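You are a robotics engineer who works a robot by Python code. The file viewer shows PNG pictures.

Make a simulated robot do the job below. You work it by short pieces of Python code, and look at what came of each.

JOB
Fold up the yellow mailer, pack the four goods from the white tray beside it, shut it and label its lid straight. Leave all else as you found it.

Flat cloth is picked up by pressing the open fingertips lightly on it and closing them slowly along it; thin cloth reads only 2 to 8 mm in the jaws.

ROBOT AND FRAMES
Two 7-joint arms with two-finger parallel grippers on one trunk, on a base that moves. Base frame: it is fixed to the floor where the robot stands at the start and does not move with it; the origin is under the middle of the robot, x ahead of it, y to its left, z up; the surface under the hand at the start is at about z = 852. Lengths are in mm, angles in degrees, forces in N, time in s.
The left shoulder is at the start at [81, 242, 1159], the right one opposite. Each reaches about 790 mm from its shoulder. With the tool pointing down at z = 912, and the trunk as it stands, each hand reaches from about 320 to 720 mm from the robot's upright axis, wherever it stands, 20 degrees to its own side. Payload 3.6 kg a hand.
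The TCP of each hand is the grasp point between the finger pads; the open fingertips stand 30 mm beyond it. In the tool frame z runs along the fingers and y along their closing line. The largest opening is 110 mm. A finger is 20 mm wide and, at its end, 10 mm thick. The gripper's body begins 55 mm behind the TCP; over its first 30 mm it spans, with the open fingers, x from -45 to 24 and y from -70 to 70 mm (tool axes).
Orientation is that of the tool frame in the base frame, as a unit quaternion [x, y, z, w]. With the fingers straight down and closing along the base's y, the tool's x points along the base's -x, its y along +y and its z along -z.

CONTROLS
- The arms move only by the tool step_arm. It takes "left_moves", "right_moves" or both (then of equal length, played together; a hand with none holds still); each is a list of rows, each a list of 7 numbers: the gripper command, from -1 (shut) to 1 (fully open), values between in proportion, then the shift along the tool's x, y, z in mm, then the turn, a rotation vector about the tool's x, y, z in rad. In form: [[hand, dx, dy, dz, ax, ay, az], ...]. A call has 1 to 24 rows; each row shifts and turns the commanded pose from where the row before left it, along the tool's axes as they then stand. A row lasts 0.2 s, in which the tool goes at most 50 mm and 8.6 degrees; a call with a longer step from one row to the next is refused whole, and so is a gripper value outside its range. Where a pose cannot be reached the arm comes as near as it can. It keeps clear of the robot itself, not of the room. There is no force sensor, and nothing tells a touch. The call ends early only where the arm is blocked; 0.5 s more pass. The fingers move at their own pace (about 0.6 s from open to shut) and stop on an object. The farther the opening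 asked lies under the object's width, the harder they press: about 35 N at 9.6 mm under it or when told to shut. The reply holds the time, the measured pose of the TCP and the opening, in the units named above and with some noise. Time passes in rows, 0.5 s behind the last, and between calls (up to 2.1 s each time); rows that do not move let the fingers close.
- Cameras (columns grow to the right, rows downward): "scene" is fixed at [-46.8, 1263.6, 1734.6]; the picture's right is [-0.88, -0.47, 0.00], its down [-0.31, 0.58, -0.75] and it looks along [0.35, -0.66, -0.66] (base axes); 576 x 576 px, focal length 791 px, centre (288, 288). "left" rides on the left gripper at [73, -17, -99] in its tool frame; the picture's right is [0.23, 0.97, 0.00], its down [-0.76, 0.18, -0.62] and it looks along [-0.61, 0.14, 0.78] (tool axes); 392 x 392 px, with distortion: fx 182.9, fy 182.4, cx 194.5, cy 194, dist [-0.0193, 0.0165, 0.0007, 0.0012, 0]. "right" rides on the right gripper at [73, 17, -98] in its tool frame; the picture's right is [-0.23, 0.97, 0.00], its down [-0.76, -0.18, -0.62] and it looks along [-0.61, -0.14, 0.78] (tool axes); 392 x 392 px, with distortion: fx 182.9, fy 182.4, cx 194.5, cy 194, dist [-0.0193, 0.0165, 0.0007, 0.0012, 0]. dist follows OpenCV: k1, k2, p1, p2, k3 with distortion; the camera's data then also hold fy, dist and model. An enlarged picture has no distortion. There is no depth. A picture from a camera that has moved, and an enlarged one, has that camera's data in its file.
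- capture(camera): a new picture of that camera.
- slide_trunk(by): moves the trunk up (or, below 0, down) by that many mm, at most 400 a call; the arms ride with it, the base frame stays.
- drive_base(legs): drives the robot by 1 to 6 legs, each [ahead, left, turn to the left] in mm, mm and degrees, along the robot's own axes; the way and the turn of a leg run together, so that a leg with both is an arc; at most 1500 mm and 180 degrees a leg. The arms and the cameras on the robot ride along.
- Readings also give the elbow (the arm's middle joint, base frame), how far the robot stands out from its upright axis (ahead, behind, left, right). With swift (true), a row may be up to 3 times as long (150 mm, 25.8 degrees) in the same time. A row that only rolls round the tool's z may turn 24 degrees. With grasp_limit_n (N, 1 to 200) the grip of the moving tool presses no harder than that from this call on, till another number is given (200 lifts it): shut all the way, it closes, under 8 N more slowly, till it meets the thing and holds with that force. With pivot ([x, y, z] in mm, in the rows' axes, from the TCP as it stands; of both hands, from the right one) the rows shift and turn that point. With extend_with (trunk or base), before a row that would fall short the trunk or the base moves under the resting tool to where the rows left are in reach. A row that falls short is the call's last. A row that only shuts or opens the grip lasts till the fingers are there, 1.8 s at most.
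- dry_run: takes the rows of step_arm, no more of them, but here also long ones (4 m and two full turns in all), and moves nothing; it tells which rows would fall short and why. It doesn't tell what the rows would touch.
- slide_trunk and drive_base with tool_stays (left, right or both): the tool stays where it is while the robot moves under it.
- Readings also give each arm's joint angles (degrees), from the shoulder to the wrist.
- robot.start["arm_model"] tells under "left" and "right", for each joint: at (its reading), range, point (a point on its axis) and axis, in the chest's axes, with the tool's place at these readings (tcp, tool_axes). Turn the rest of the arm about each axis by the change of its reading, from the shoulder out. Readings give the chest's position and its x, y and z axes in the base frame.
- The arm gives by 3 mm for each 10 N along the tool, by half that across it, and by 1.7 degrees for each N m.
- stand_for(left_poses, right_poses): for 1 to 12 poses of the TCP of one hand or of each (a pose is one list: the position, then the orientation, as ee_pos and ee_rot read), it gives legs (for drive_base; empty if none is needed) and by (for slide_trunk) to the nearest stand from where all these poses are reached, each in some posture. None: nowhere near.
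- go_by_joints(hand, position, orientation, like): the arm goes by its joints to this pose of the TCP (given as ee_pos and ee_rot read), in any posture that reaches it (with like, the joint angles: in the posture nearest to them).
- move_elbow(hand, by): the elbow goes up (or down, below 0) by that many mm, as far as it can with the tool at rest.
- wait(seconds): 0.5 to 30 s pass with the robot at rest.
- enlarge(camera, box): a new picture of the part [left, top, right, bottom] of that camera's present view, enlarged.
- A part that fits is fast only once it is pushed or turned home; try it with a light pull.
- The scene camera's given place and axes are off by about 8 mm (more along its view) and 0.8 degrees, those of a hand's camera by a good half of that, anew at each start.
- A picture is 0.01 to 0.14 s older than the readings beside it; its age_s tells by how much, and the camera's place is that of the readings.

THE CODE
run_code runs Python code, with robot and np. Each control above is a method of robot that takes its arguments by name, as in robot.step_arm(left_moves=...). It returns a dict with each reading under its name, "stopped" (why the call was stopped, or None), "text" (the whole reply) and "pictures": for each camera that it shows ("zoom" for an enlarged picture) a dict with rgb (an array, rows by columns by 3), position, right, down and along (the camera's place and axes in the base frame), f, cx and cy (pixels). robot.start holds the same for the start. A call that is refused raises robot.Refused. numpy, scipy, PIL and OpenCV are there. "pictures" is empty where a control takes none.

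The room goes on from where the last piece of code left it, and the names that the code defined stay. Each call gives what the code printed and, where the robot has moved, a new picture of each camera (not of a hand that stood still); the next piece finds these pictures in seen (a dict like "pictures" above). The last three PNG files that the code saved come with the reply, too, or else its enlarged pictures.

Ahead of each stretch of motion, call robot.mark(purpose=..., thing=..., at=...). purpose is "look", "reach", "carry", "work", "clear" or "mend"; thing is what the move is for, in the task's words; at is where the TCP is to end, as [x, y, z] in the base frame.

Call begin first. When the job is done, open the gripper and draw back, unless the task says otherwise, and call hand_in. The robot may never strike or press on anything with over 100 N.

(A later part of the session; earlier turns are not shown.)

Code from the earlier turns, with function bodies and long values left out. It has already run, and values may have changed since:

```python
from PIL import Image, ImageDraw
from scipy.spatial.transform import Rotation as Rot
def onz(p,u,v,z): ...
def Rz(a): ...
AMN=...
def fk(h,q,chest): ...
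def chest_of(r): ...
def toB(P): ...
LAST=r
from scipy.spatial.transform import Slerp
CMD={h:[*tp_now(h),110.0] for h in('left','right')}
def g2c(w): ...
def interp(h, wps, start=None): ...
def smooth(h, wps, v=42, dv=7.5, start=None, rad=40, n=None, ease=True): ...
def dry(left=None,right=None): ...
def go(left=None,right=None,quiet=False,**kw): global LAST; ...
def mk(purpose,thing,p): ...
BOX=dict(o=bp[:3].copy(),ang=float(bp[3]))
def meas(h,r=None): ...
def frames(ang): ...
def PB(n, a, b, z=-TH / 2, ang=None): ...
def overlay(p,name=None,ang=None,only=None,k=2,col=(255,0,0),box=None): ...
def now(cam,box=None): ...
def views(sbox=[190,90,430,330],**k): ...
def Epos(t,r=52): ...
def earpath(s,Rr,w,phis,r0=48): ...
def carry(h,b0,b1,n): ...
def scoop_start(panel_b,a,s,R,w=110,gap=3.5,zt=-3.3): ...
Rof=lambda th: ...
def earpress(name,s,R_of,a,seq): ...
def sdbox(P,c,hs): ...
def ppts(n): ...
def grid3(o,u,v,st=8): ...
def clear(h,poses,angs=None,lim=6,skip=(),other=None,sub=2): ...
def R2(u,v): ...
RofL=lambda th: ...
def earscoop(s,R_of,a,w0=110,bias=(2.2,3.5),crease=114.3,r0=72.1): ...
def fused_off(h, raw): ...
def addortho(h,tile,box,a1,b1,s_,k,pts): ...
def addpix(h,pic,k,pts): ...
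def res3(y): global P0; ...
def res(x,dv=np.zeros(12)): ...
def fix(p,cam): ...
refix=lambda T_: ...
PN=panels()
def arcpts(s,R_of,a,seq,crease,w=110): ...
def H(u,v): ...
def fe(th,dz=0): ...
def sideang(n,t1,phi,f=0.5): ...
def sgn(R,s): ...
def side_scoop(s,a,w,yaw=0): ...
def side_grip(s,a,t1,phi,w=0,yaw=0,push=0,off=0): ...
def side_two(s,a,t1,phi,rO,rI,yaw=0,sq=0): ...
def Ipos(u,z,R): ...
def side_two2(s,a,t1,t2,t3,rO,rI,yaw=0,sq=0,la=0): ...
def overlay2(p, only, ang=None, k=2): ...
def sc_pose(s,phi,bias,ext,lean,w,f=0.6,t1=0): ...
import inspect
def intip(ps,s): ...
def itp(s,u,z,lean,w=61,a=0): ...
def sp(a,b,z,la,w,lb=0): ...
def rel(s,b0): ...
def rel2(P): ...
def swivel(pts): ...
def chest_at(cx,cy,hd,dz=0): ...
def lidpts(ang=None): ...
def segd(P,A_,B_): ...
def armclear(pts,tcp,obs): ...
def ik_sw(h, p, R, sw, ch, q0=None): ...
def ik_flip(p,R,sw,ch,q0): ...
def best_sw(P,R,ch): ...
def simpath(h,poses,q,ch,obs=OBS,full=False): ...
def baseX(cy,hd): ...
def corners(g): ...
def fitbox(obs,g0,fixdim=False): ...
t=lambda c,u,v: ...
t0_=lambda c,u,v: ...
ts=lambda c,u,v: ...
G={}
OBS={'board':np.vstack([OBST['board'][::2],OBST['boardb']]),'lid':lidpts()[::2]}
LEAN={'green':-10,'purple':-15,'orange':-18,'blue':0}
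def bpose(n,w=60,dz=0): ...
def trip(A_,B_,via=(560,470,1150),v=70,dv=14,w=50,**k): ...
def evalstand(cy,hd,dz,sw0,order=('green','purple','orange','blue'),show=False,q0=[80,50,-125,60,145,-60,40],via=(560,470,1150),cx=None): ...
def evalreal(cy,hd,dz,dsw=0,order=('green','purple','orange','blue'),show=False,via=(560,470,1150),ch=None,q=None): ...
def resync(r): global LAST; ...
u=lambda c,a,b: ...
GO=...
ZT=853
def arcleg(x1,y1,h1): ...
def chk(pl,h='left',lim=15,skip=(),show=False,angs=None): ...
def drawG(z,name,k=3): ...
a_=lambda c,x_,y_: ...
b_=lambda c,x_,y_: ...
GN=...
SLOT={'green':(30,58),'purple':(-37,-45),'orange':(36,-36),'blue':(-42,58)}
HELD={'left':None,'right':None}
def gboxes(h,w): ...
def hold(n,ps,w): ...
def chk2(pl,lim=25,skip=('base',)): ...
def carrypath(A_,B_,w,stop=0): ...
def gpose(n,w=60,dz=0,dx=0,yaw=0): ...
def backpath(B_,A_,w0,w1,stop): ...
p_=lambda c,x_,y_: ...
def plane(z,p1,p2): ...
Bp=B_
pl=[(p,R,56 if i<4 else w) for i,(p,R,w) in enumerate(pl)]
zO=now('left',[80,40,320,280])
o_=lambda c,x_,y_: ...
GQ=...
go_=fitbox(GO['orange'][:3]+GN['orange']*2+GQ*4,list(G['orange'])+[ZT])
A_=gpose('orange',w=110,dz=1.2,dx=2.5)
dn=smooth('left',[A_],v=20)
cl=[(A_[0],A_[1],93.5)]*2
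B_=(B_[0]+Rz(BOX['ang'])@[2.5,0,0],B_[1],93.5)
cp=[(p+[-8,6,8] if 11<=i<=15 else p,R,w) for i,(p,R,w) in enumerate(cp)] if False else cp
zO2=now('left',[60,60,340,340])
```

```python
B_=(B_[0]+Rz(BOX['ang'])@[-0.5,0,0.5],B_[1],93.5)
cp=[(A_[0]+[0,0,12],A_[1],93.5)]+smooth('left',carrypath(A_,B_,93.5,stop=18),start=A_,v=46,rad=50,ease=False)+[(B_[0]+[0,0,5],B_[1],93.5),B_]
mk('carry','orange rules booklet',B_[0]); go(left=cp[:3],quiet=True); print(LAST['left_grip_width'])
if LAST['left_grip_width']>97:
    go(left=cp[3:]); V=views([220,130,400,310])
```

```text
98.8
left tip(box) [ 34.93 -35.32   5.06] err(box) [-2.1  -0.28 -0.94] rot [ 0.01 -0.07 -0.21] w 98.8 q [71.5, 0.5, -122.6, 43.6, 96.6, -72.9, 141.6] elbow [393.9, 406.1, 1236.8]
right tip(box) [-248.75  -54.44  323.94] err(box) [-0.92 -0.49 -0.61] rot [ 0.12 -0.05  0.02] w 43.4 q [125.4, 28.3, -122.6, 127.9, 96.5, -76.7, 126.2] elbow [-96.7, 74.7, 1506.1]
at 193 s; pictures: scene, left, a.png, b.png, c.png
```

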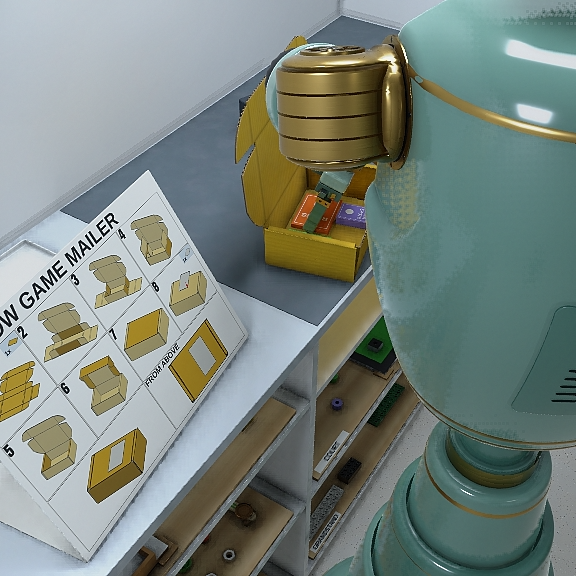

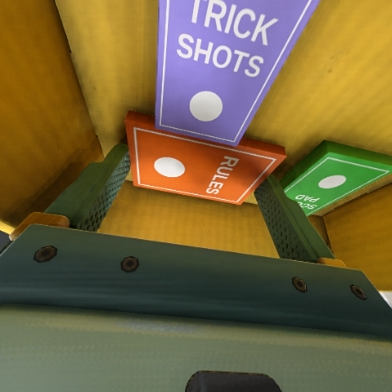

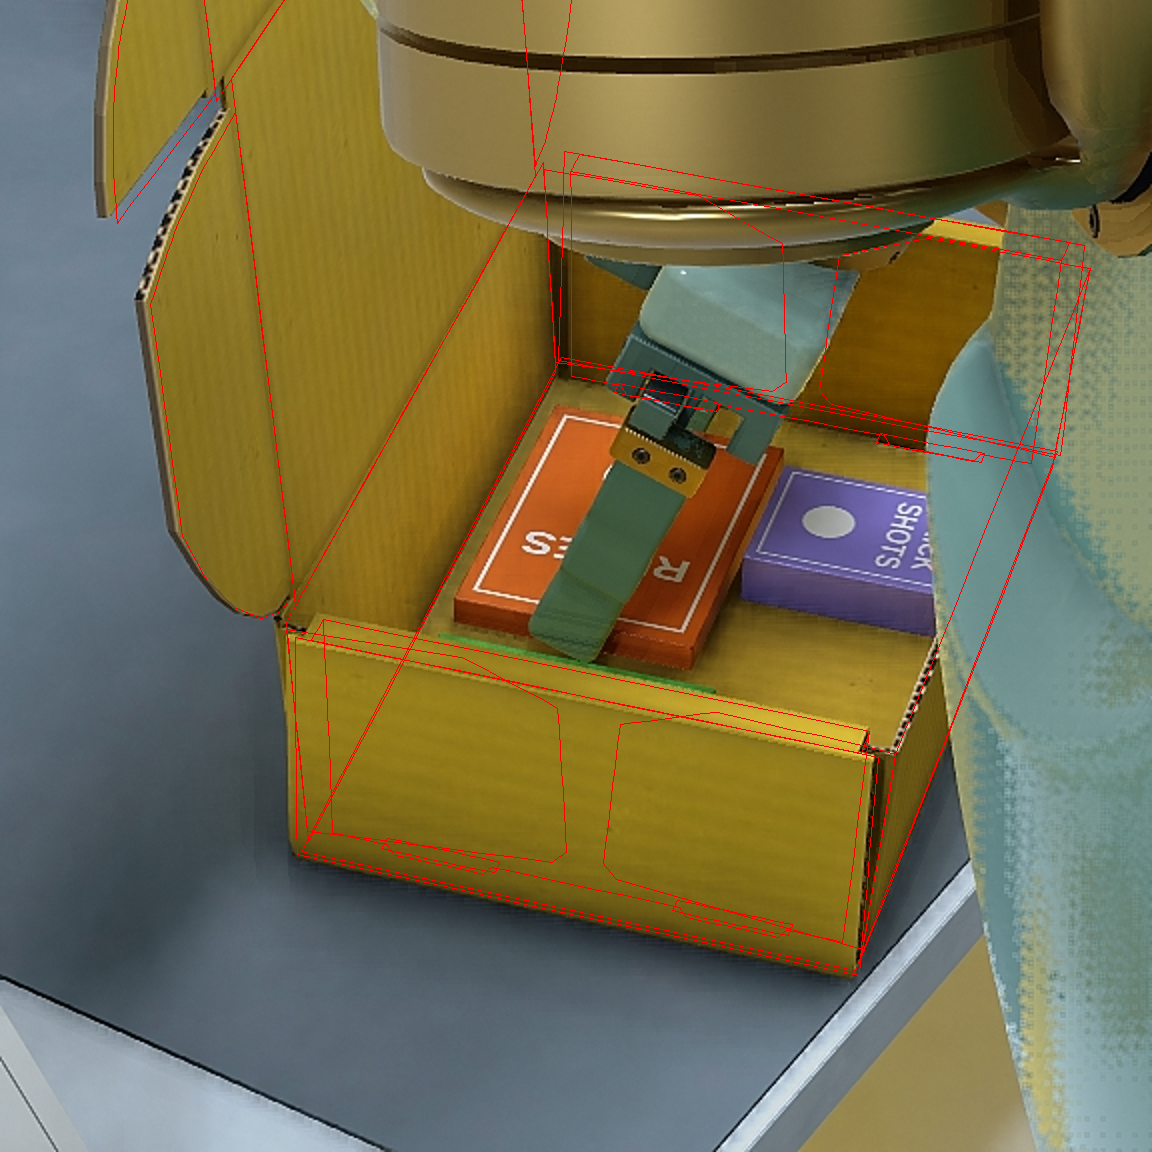

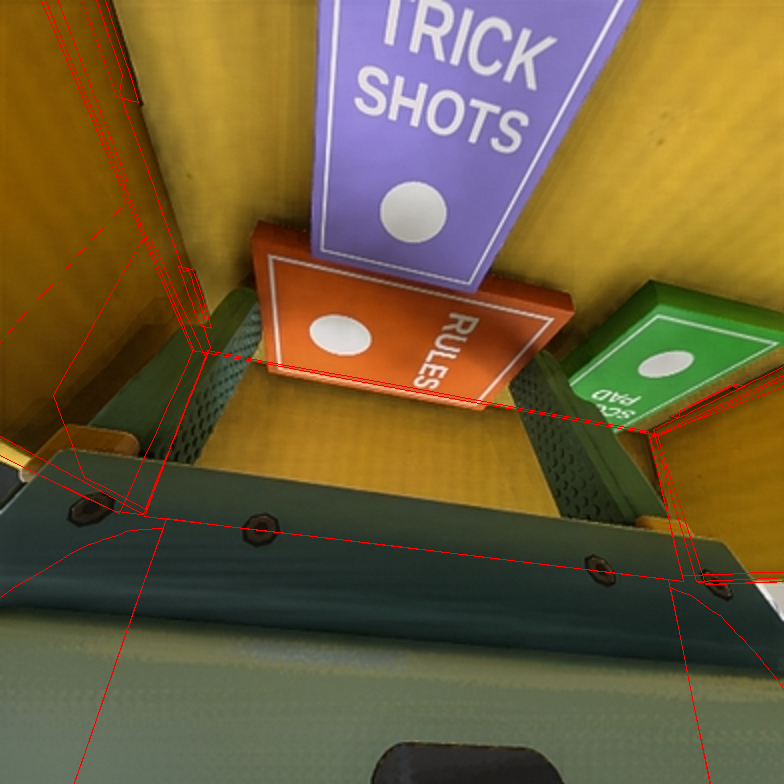

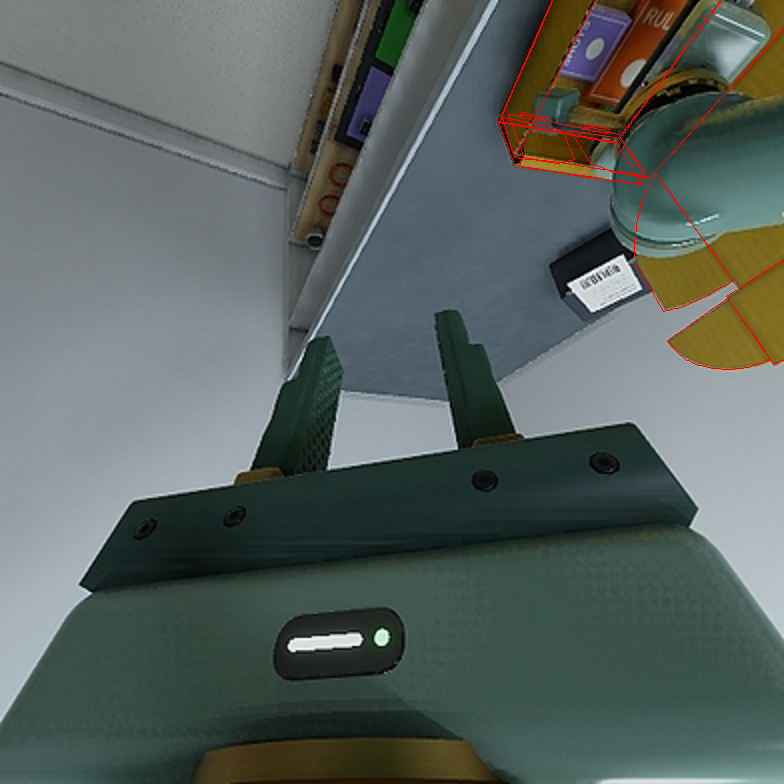

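```python
print('green front corner',toB(onz(V['l'],326,140.5,855.3)),'purple back top',toB(onz(V['l'],474/2,290/2,855.3+15.7)),'green top in scene',toB(onz(V['s'],716/2,690/2,855.3+10.3)))
Bp=B_; HELD['left']=None; SLOT['blue']=(-43,58)
A_=gpose('blue',w=56,dz=1.2,yaw=-90); B_=bpose('blue',dz=1.0,w=39.5)
def carryblue(A_,B_,w,stop=0):
    wp=carrypath(A_,B_,w,stop); sl=Slerp([0,1],Rot.from_matrix([A_[1],B_[1]])); Rm=lambda t: sl([t]).as_matrix()[0]
    wp[1]=((700,640,1085),Rm(.1),w); wp[2]=((600,520,1195),Rm(.4),w); wp[3]=((420,430,1190),Rm(.7),w); return wp
wp=carryblue(A_,Bp,56)[::-1][1:-1]; wp[0]=(wp[0][0],wp[0][1],105)
pl=[(Bp[0]+[0,0,1],Bp[1],105)]+smooth('left',wp+[(A_[0]+[0,0,40],A_[1],56)],start=(Bp[0]+[0,0,1],Bp[1],105),v=46,rad=50)
pl=[(p,R,105 if i<3 else w) for i,(p,R,w) in enumerate(pl)]
chk2(pl+[A_],lim=30); hold('blue',A_,40)
cp=smooth('left',carryblue(A_,B_,39.5,stop=0),start=A_,v=46,rad=50)
chk2(pl+[A_]+cp,lim=20); HELD['left']=None
print(dry(pl[::2]+[A_]+cp[::2]+[B_],None))
```

```text
green front corner [-12.46  34.45   0.  ] purple back top [ -7.32 -22.06  15.7 ] green top in scene [-13.57  32.22  10.3 ]
rows 26 ik err 0.1 {'board': 53, 'lid': 47} margins [43. 24.  2.  5. 24. 57.  5.] end q [  77.   71. -141.   62.  140.  -38.  -38.]
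left close: {('front', 'cam'): (19.9, 0), ('back', 'tip+'): (29.2, 0), ('back', 'tip-'): (29.2, 0), ('fearR', 'tip-'): (28.2, 1), ('fearR', 'shank-'): (17.0, 0), ('fearR', 'clamp-'): (15.1, 0), ('fearR', 'body'): (16.8, 0), ('bearR', 'tip-'): (15.2, 1), ('bearR', 'shank-'): (10.0, 0), ('bearR', 'clamp-'): (13.1, 0), ('bearR', 'body'): (25.7, 0), ('outerR', 'tip-'): (22.7, 1), ('outerR', 'shank-'): (17.7, 1), ('outerR', 'clamp-'): (16.7, 0), ('outerR', 'body'): (16.3, 0), ('stripR', 'shank-'): (8.3, 1), ('stripR', 'clamp-'): (7.3, 0), ('stripR', 'body'): (8.1, 0), ('innerR', 'tip-'): (13.3, 1), ('innerR', 'shank-'): (8.3, 1), ('innerR', 'clamp-'): (7.3, 0), ('innerR', 'body'): (8.1, 0), ('table', 'tip+'): (2.7, 25), ('table', 'shank+'): (24.7, 25), ('table', 'tip-'): (2.7, 25), ('table', 'shank-'): (24.7, 25), ('stripR', 'tip-'): (15.1, 2)}
rows 50 ik err 0.2 {'board': 53, 'lid': 34} margins [41. 24.  2.  5. 24. 55.  5.] end q [  79.   17. -127.   81.   96.  -56.  150.]
left close: {('front', 'cam'): (19.9, 0), ('fearR', 'shank-'): (17.0, 0), ('fearR', 'clamp-'): (15.1, 0), ('fearR', 'body'): (16.8, 0), ('bearR', 'tip-'): (15.2, 1), ('bearR', 'shank-'): (10.0, 0), ('bearR', 'clamp-'): (13.1, 0), ('outerR', 'shank-'): (17.7, 1), ('outerR', 'clamp-'): (16.7, 0), ('outerR', 'body'): (16.3, 0), ('stripR', 'shank-'): (8.3, 1), ('stripR', 'clamp-'): (7.3, 0), ('stripR', 'body'): (8.1, 0), ('innerR', 'tip-'): (13.3, 1), ('innerR', 'shank-'): (8.3, 1), ('innerR', 'clamp-'): (7.3, 0), ('innerR', 'body'): (8.1, 0), ('table', 'tip+'): (2.7, 25), ('table', 'tip-'): (2.7, 25), ('stripR', 'tip-'): (15.1, 2), ('table', 'good'): (2.6, 49), ('front', 'good'): (4.6, 49), ('fearL', 'shank+'): (19.4, 47), ('stripL', 'shank+'): (18.0, 47), ('innerL', 'shank+'): (18.0, 47), ('stripL', 'clamp+'):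 (17.0, 49), ('innerL', 'clamp+'): (17.0, 49), ('fearL', 'clamp+'): (18.6, 49), ('fearL', 'body'): (16.5, 49), ('outerL', 'body'): (13.8, 49), ('stripL', 'body'): (13.8, 49), ('innerL', 'body'): (13.8, 49)}
dry 27 every row is in reach
True
at 193 s; pictures: scene
```

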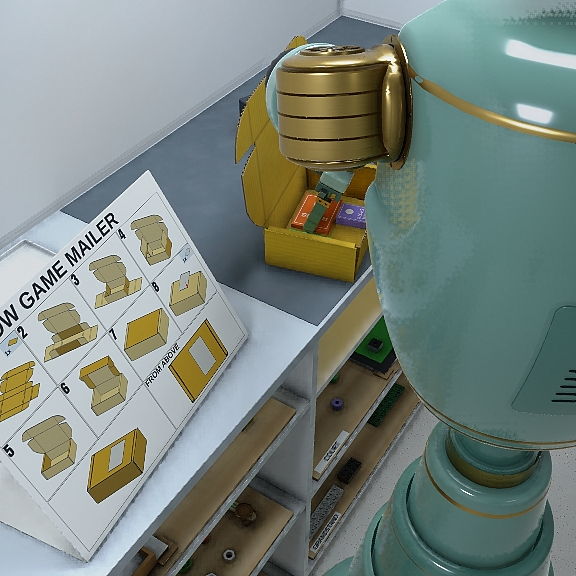

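```python
mk('reach','blue spare bands box',A_[0]); go(left=pl)
zU=now('left',[90,30,310,250]); drawG(zU,'a.png')
pts=fk('left',LAST['left_joint angles'],chest_of(LAST))[2]; print(armclear(pts,CMD['left'][0],OBS)); chk2(smooth('left',[A_],v=20))
```

```text
left tip(box) [352.15 414.09  40.88] err(box) [-1.61 -1.64  0.98] rot [-0.04 -0.08 -0.14] w 55.7 q [74.5, 81.1, -122.6, 71.5, 120.0, -49.0, -22.6] elbow [514.1, 783.4, 1326.5]
right tip(box) [-248.3   -54.38  324.64] err(box) [-0.44 -0.38  0.07] rot [ 0.04 -0.    0.02] w 43.4 q [125.5, 28.3, -122.6, 127.9, 96.5, -76.7, 126.1] elbow [-96.7, 74.7, 1506.1]
{'board': np.float64(68.0), 'lid': np.float64(291.0)}
rows 4 ik err 0.1 {'board': 48, 'lid': 285} margins [ 98.  68.  24.  60.  34. 117. 140.] end q [  66.   74. -123.   62.  130.  -42.  -32.]
left close: {('table', 'tip+'): (2.7, 3), ('table', 'tip-'): (2.7, 3), ('table', 'shank+'): (24.7, 3), ('table', 'shank-'): (24.7, 3)}
at 199 s; pictures: scene, left, a.png
```

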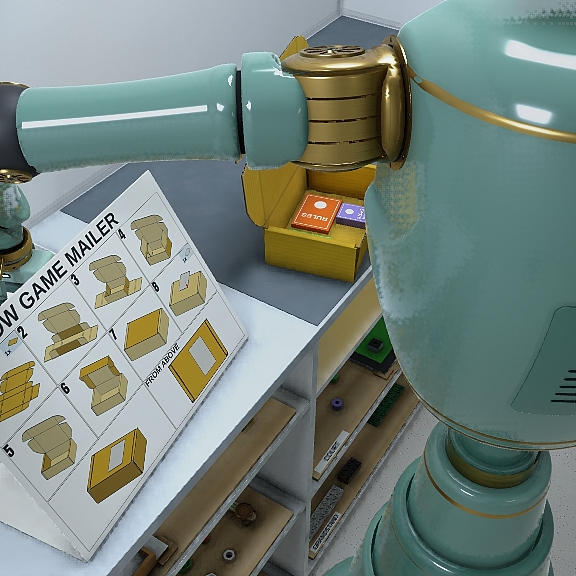

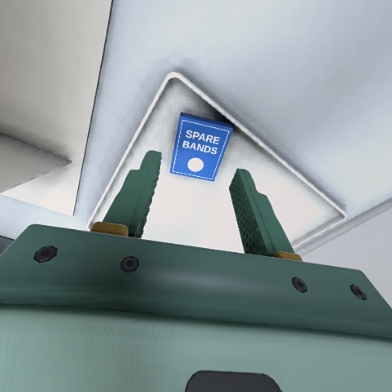

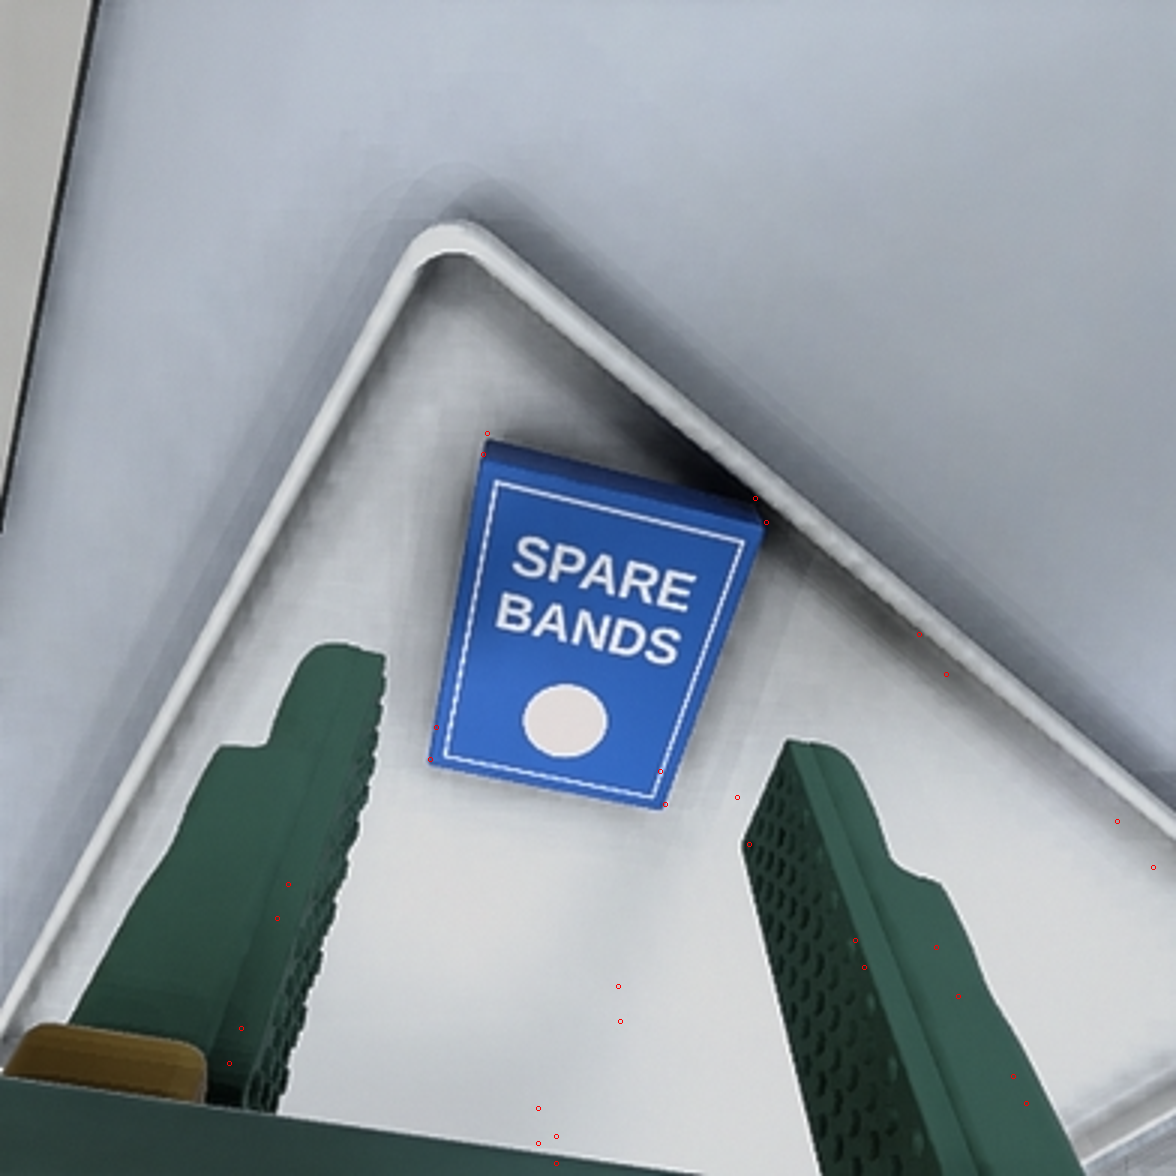

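```python
e_=meas('left')[0]-CMD['left'][0]; A_=gpose('blue',w=56,dz=1.2,yaw=-90); A_=(A_[0]-e_*0.6,A_[1],56)
mk('reach','blue spare bands box',A_[0]); go(left=smooth('left',[A_],v=20)+[(A_[0],A_[1],39.5)]*2)
zU2=now('left',[110,60,310,260]); drawG(zU2,'a.png')
```

```text
left tip(box) [354.14 415.76   0.11] err(box) [-0.6  -0.95  0.79] rot [-0.05 -0.09 -0.11] w 43.5 q [65.0, 74.2, -121.5, 62.5, 128.5, -42.4, -31.3] elbow [518.7, 756.4, 1296.6]
right tip(box) [-248.31  -54.31  324.72] err(box) [-0.46 -0.32  0.15] rot [ 0.03 -0.    0.02] w 43.4 q [125.5, 28.3, -122.6, 127.9, 96.5, -76.7, 126.1] elbow [-96.7, 74.7, 1506.1]
at 201 s; pictures: scene, left, a.png
```

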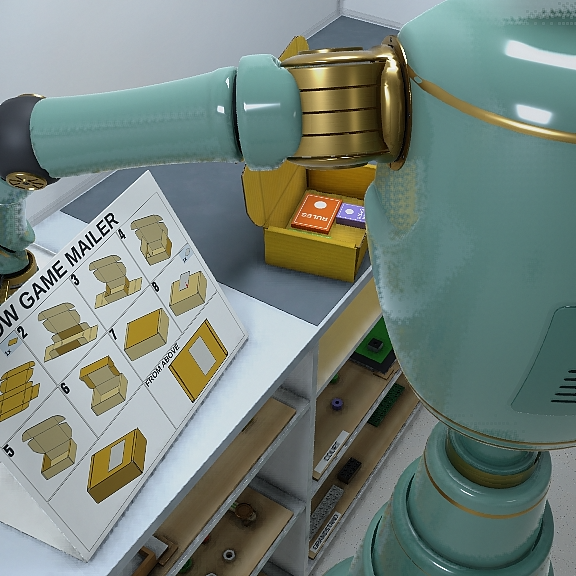

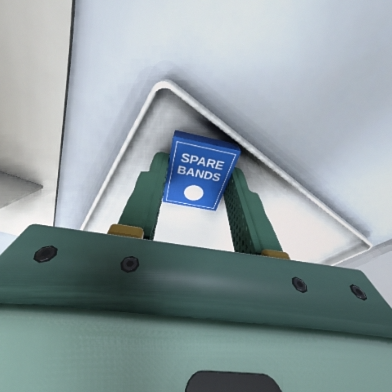

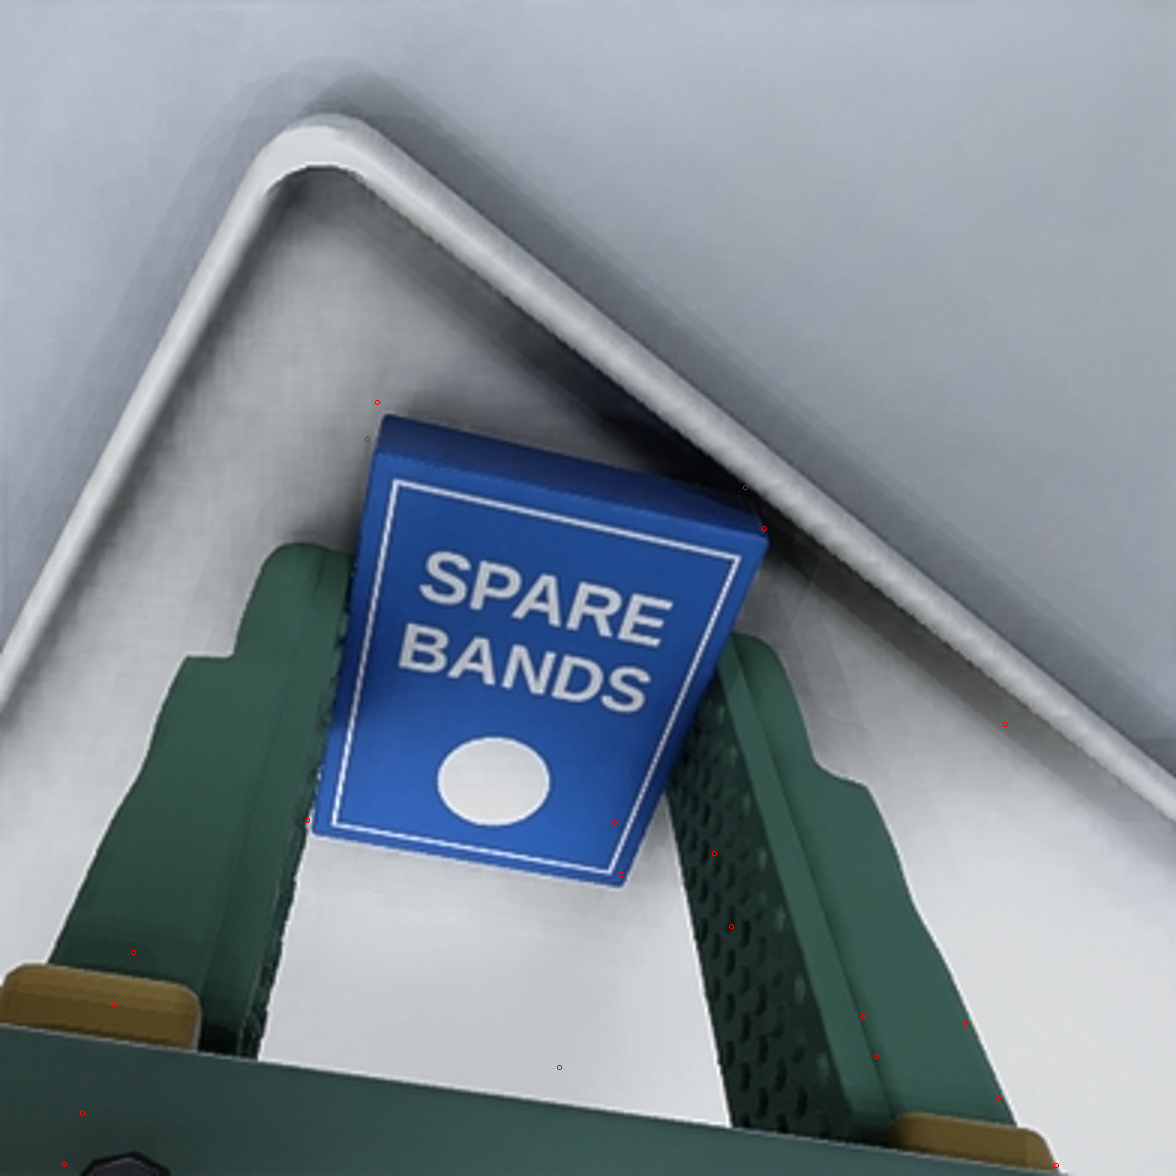

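```python
hold('blue',A_,40); B_=bpose('blue',dz=0.8,w=39)
cp=[(A_[0]+[0,0,12],A_[1],39.5)]+smooth('left',carryblue(A_,B_,39.5,stop=18),start=A_,v=46,rad=50,ease=False)+[(B_[0]+[0,0,5],B_[1],39.5),(B_[0],B_[1],39.5)]
chk2(cp,lim=20)
if dry(cp,None):
    mk('carry','blue spare bands box',B_[0]); go(left=cp[:3],quiet=True); print(LAST['left_grip_width'])
    if LAST['left_grip_width']>42:
        go(left=cp[3:]); V=views([220,130,400,310])
```

```text
rows 25 ik err 0.1 {'board': 54, 'lid': 21} margins [63. 45. 25. 12. 34. 52.  5.] end q [  68.   22. -109.   81.   89.  -71.  150.]
left close: {('table', 'tip+'): (4.6, 24), ('table', 'tip-'): (4.6, 24), ('table', 'good'): (3.0, 24), ('front', 'good'): (5.5, 24), ('fearL', 'shank+'): (19.2, 22), ('stripL', 'shank+'): (17.7, 22), ('innerL', 'shank+'): (17.7, 22), ('stripL', 'clamp+'): (17.0, 24), ('innerL', 'clamp+'): (17.0, 24), ('fearL', 'clamp+'): (18.6, 24), ('outerL', 'body'): (13.6, 24), ('stripL', 'body'): (13.6, 24), ('innerL', 'body'): (13.6, 24), ('fearL', 'body'): (16.3, 24)}
dry 25 every row is in reach
43.5
left tip(box) [-44.22  56.18   2.25] err(box) [-1.33 -1.87  0.45] rot [ 0.1  -0.21 -0.14] w 43.5 q [66.7, 21.7, -107.6, 79.9, 88.5, -71.7, 150.3] elbow [466.5, 491.9, 1224.5]
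right tip(box) [-248.75  -54.5   324.34] err(box) [-0.92 -0.54 -0.21] rot [ 0.12 -0.04  0.06] w 43.4 q [125.0, 28.2, -122.8, 127.9, 95.9, -76.6, 126.4] elbow [-90.4, 77.0, 1504.8]
at 207 s; pictures: scene, left, a.png, b.png, c.png
```

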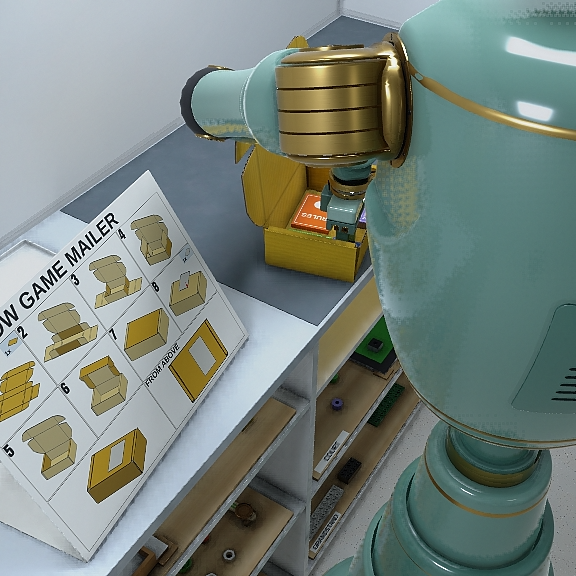

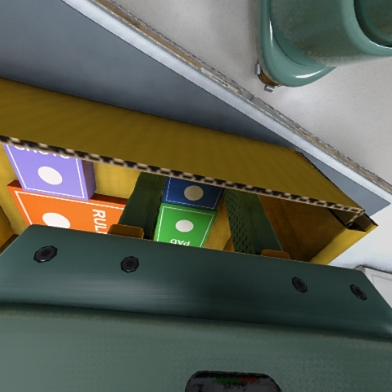

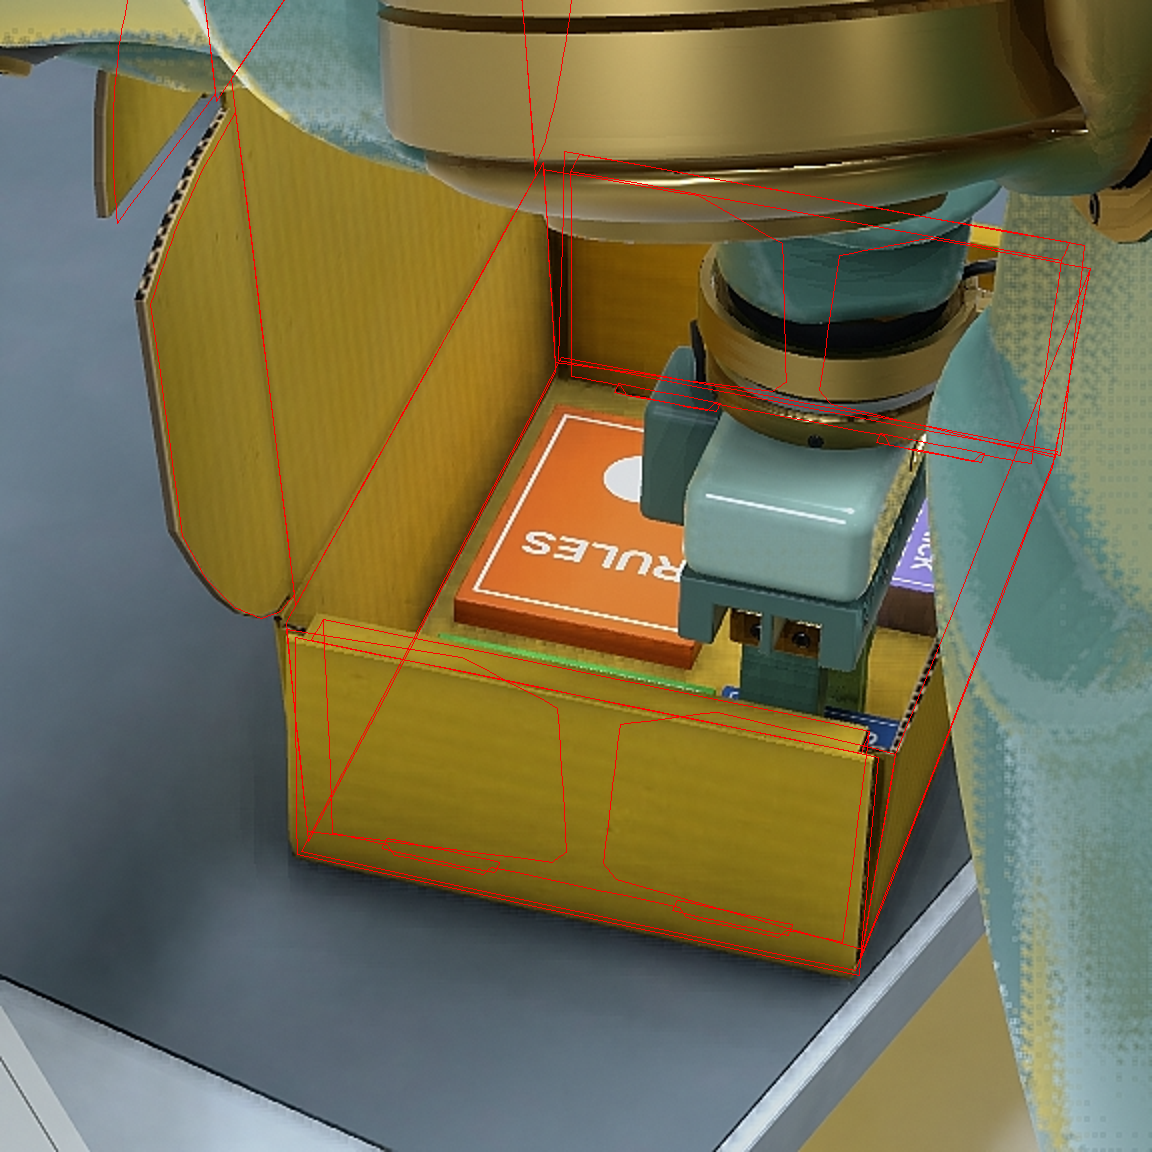

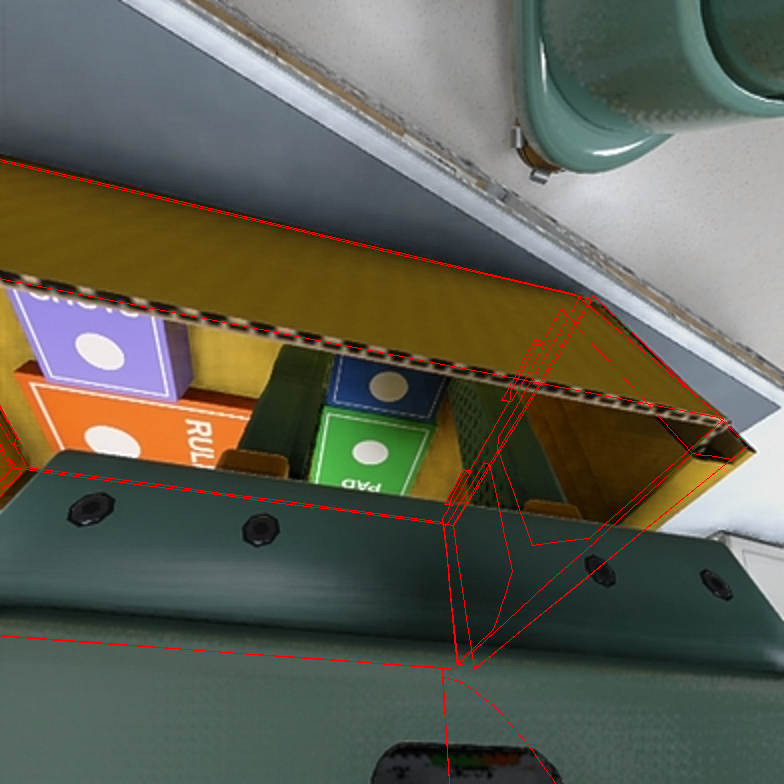

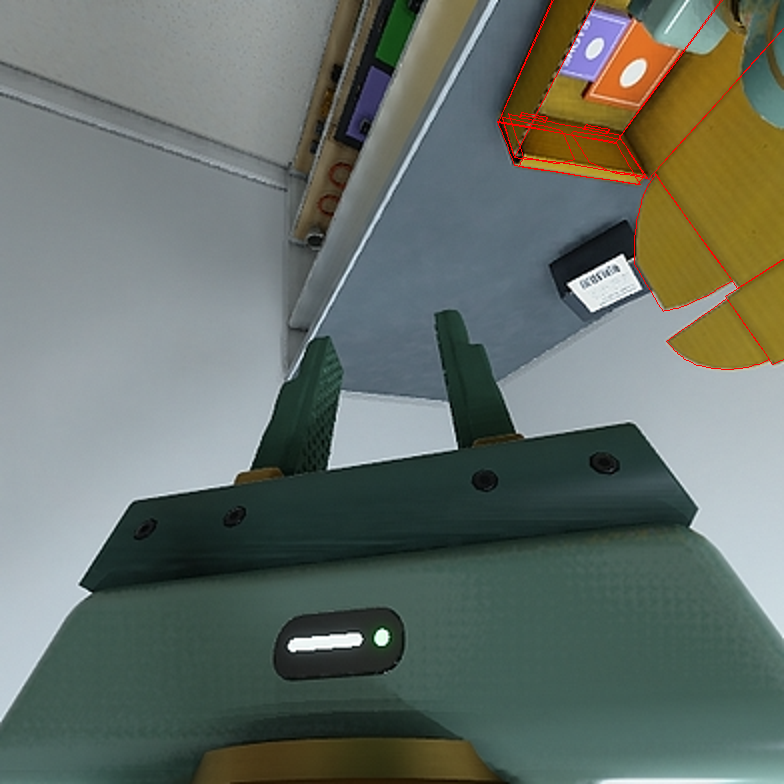

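```python
for n in('dustL','cherryL','lid','flap','fearL','front','back'): print(n,PN[n][:3],[tuple(np.round(c,1)) for c in PN[n][3]])
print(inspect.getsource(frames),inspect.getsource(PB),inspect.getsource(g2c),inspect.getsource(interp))
print(AMN['right']['rg'])
zW=now('left',[240,40,320,120]); Image.fromarray(zW['rgb']).resize((784,784),Image.BICUBIC).save('a.png')
zE=now('scene',[228,95,308,175]); overlay(zE,'b.png')
```

```text
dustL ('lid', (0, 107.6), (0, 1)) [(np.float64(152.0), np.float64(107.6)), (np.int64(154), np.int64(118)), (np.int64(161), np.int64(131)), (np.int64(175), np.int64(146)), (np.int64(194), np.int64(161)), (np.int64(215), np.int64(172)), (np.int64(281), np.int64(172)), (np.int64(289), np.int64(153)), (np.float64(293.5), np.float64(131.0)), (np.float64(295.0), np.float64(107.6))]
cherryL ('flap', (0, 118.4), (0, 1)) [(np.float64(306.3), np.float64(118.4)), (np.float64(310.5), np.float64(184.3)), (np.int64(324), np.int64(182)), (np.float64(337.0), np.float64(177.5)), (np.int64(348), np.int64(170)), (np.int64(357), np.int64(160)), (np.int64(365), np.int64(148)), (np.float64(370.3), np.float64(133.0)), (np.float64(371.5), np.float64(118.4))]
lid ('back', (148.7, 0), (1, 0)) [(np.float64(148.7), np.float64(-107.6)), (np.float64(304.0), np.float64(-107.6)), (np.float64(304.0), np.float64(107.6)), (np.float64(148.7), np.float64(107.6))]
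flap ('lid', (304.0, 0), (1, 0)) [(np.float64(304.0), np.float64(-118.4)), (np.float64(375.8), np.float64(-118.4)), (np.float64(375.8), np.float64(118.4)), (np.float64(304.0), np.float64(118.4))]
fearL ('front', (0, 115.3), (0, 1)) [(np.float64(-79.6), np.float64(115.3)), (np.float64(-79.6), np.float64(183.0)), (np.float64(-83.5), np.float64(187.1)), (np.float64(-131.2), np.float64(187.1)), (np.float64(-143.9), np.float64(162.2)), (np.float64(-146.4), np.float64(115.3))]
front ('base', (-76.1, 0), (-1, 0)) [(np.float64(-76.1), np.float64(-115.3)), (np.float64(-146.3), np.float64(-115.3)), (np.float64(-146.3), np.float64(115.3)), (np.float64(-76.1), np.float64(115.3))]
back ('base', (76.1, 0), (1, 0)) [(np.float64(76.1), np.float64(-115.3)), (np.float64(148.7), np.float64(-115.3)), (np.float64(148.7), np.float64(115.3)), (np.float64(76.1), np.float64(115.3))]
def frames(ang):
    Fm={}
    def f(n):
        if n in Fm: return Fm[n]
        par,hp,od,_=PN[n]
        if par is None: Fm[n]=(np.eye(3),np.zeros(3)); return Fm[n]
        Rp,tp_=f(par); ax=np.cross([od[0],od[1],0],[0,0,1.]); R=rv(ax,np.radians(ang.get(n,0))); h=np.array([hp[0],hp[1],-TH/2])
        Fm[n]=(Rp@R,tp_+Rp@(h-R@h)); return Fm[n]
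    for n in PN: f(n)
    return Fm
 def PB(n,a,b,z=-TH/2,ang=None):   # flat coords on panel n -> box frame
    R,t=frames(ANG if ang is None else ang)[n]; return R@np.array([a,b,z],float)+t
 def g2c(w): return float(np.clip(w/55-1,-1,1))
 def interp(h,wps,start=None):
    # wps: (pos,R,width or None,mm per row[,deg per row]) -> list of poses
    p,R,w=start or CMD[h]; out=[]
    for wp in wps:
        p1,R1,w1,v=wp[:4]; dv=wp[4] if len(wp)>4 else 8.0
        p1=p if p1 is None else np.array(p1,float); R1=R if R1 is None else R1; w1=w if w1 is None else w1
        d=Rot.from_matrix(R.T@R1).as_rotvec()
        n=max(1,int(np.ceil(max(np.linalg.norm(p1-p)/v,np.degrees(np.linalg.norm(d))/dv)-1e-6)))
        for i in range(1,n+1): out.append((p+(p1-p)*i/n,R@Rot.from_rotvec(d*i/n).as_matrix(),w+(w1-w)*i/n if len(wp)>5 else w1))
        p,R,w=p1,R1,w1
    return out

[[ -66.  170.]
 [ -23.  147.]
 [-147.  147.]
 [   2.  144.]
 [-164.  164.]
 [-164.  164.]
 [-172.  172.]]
at 207 s; pictures: a.png, b.png
```

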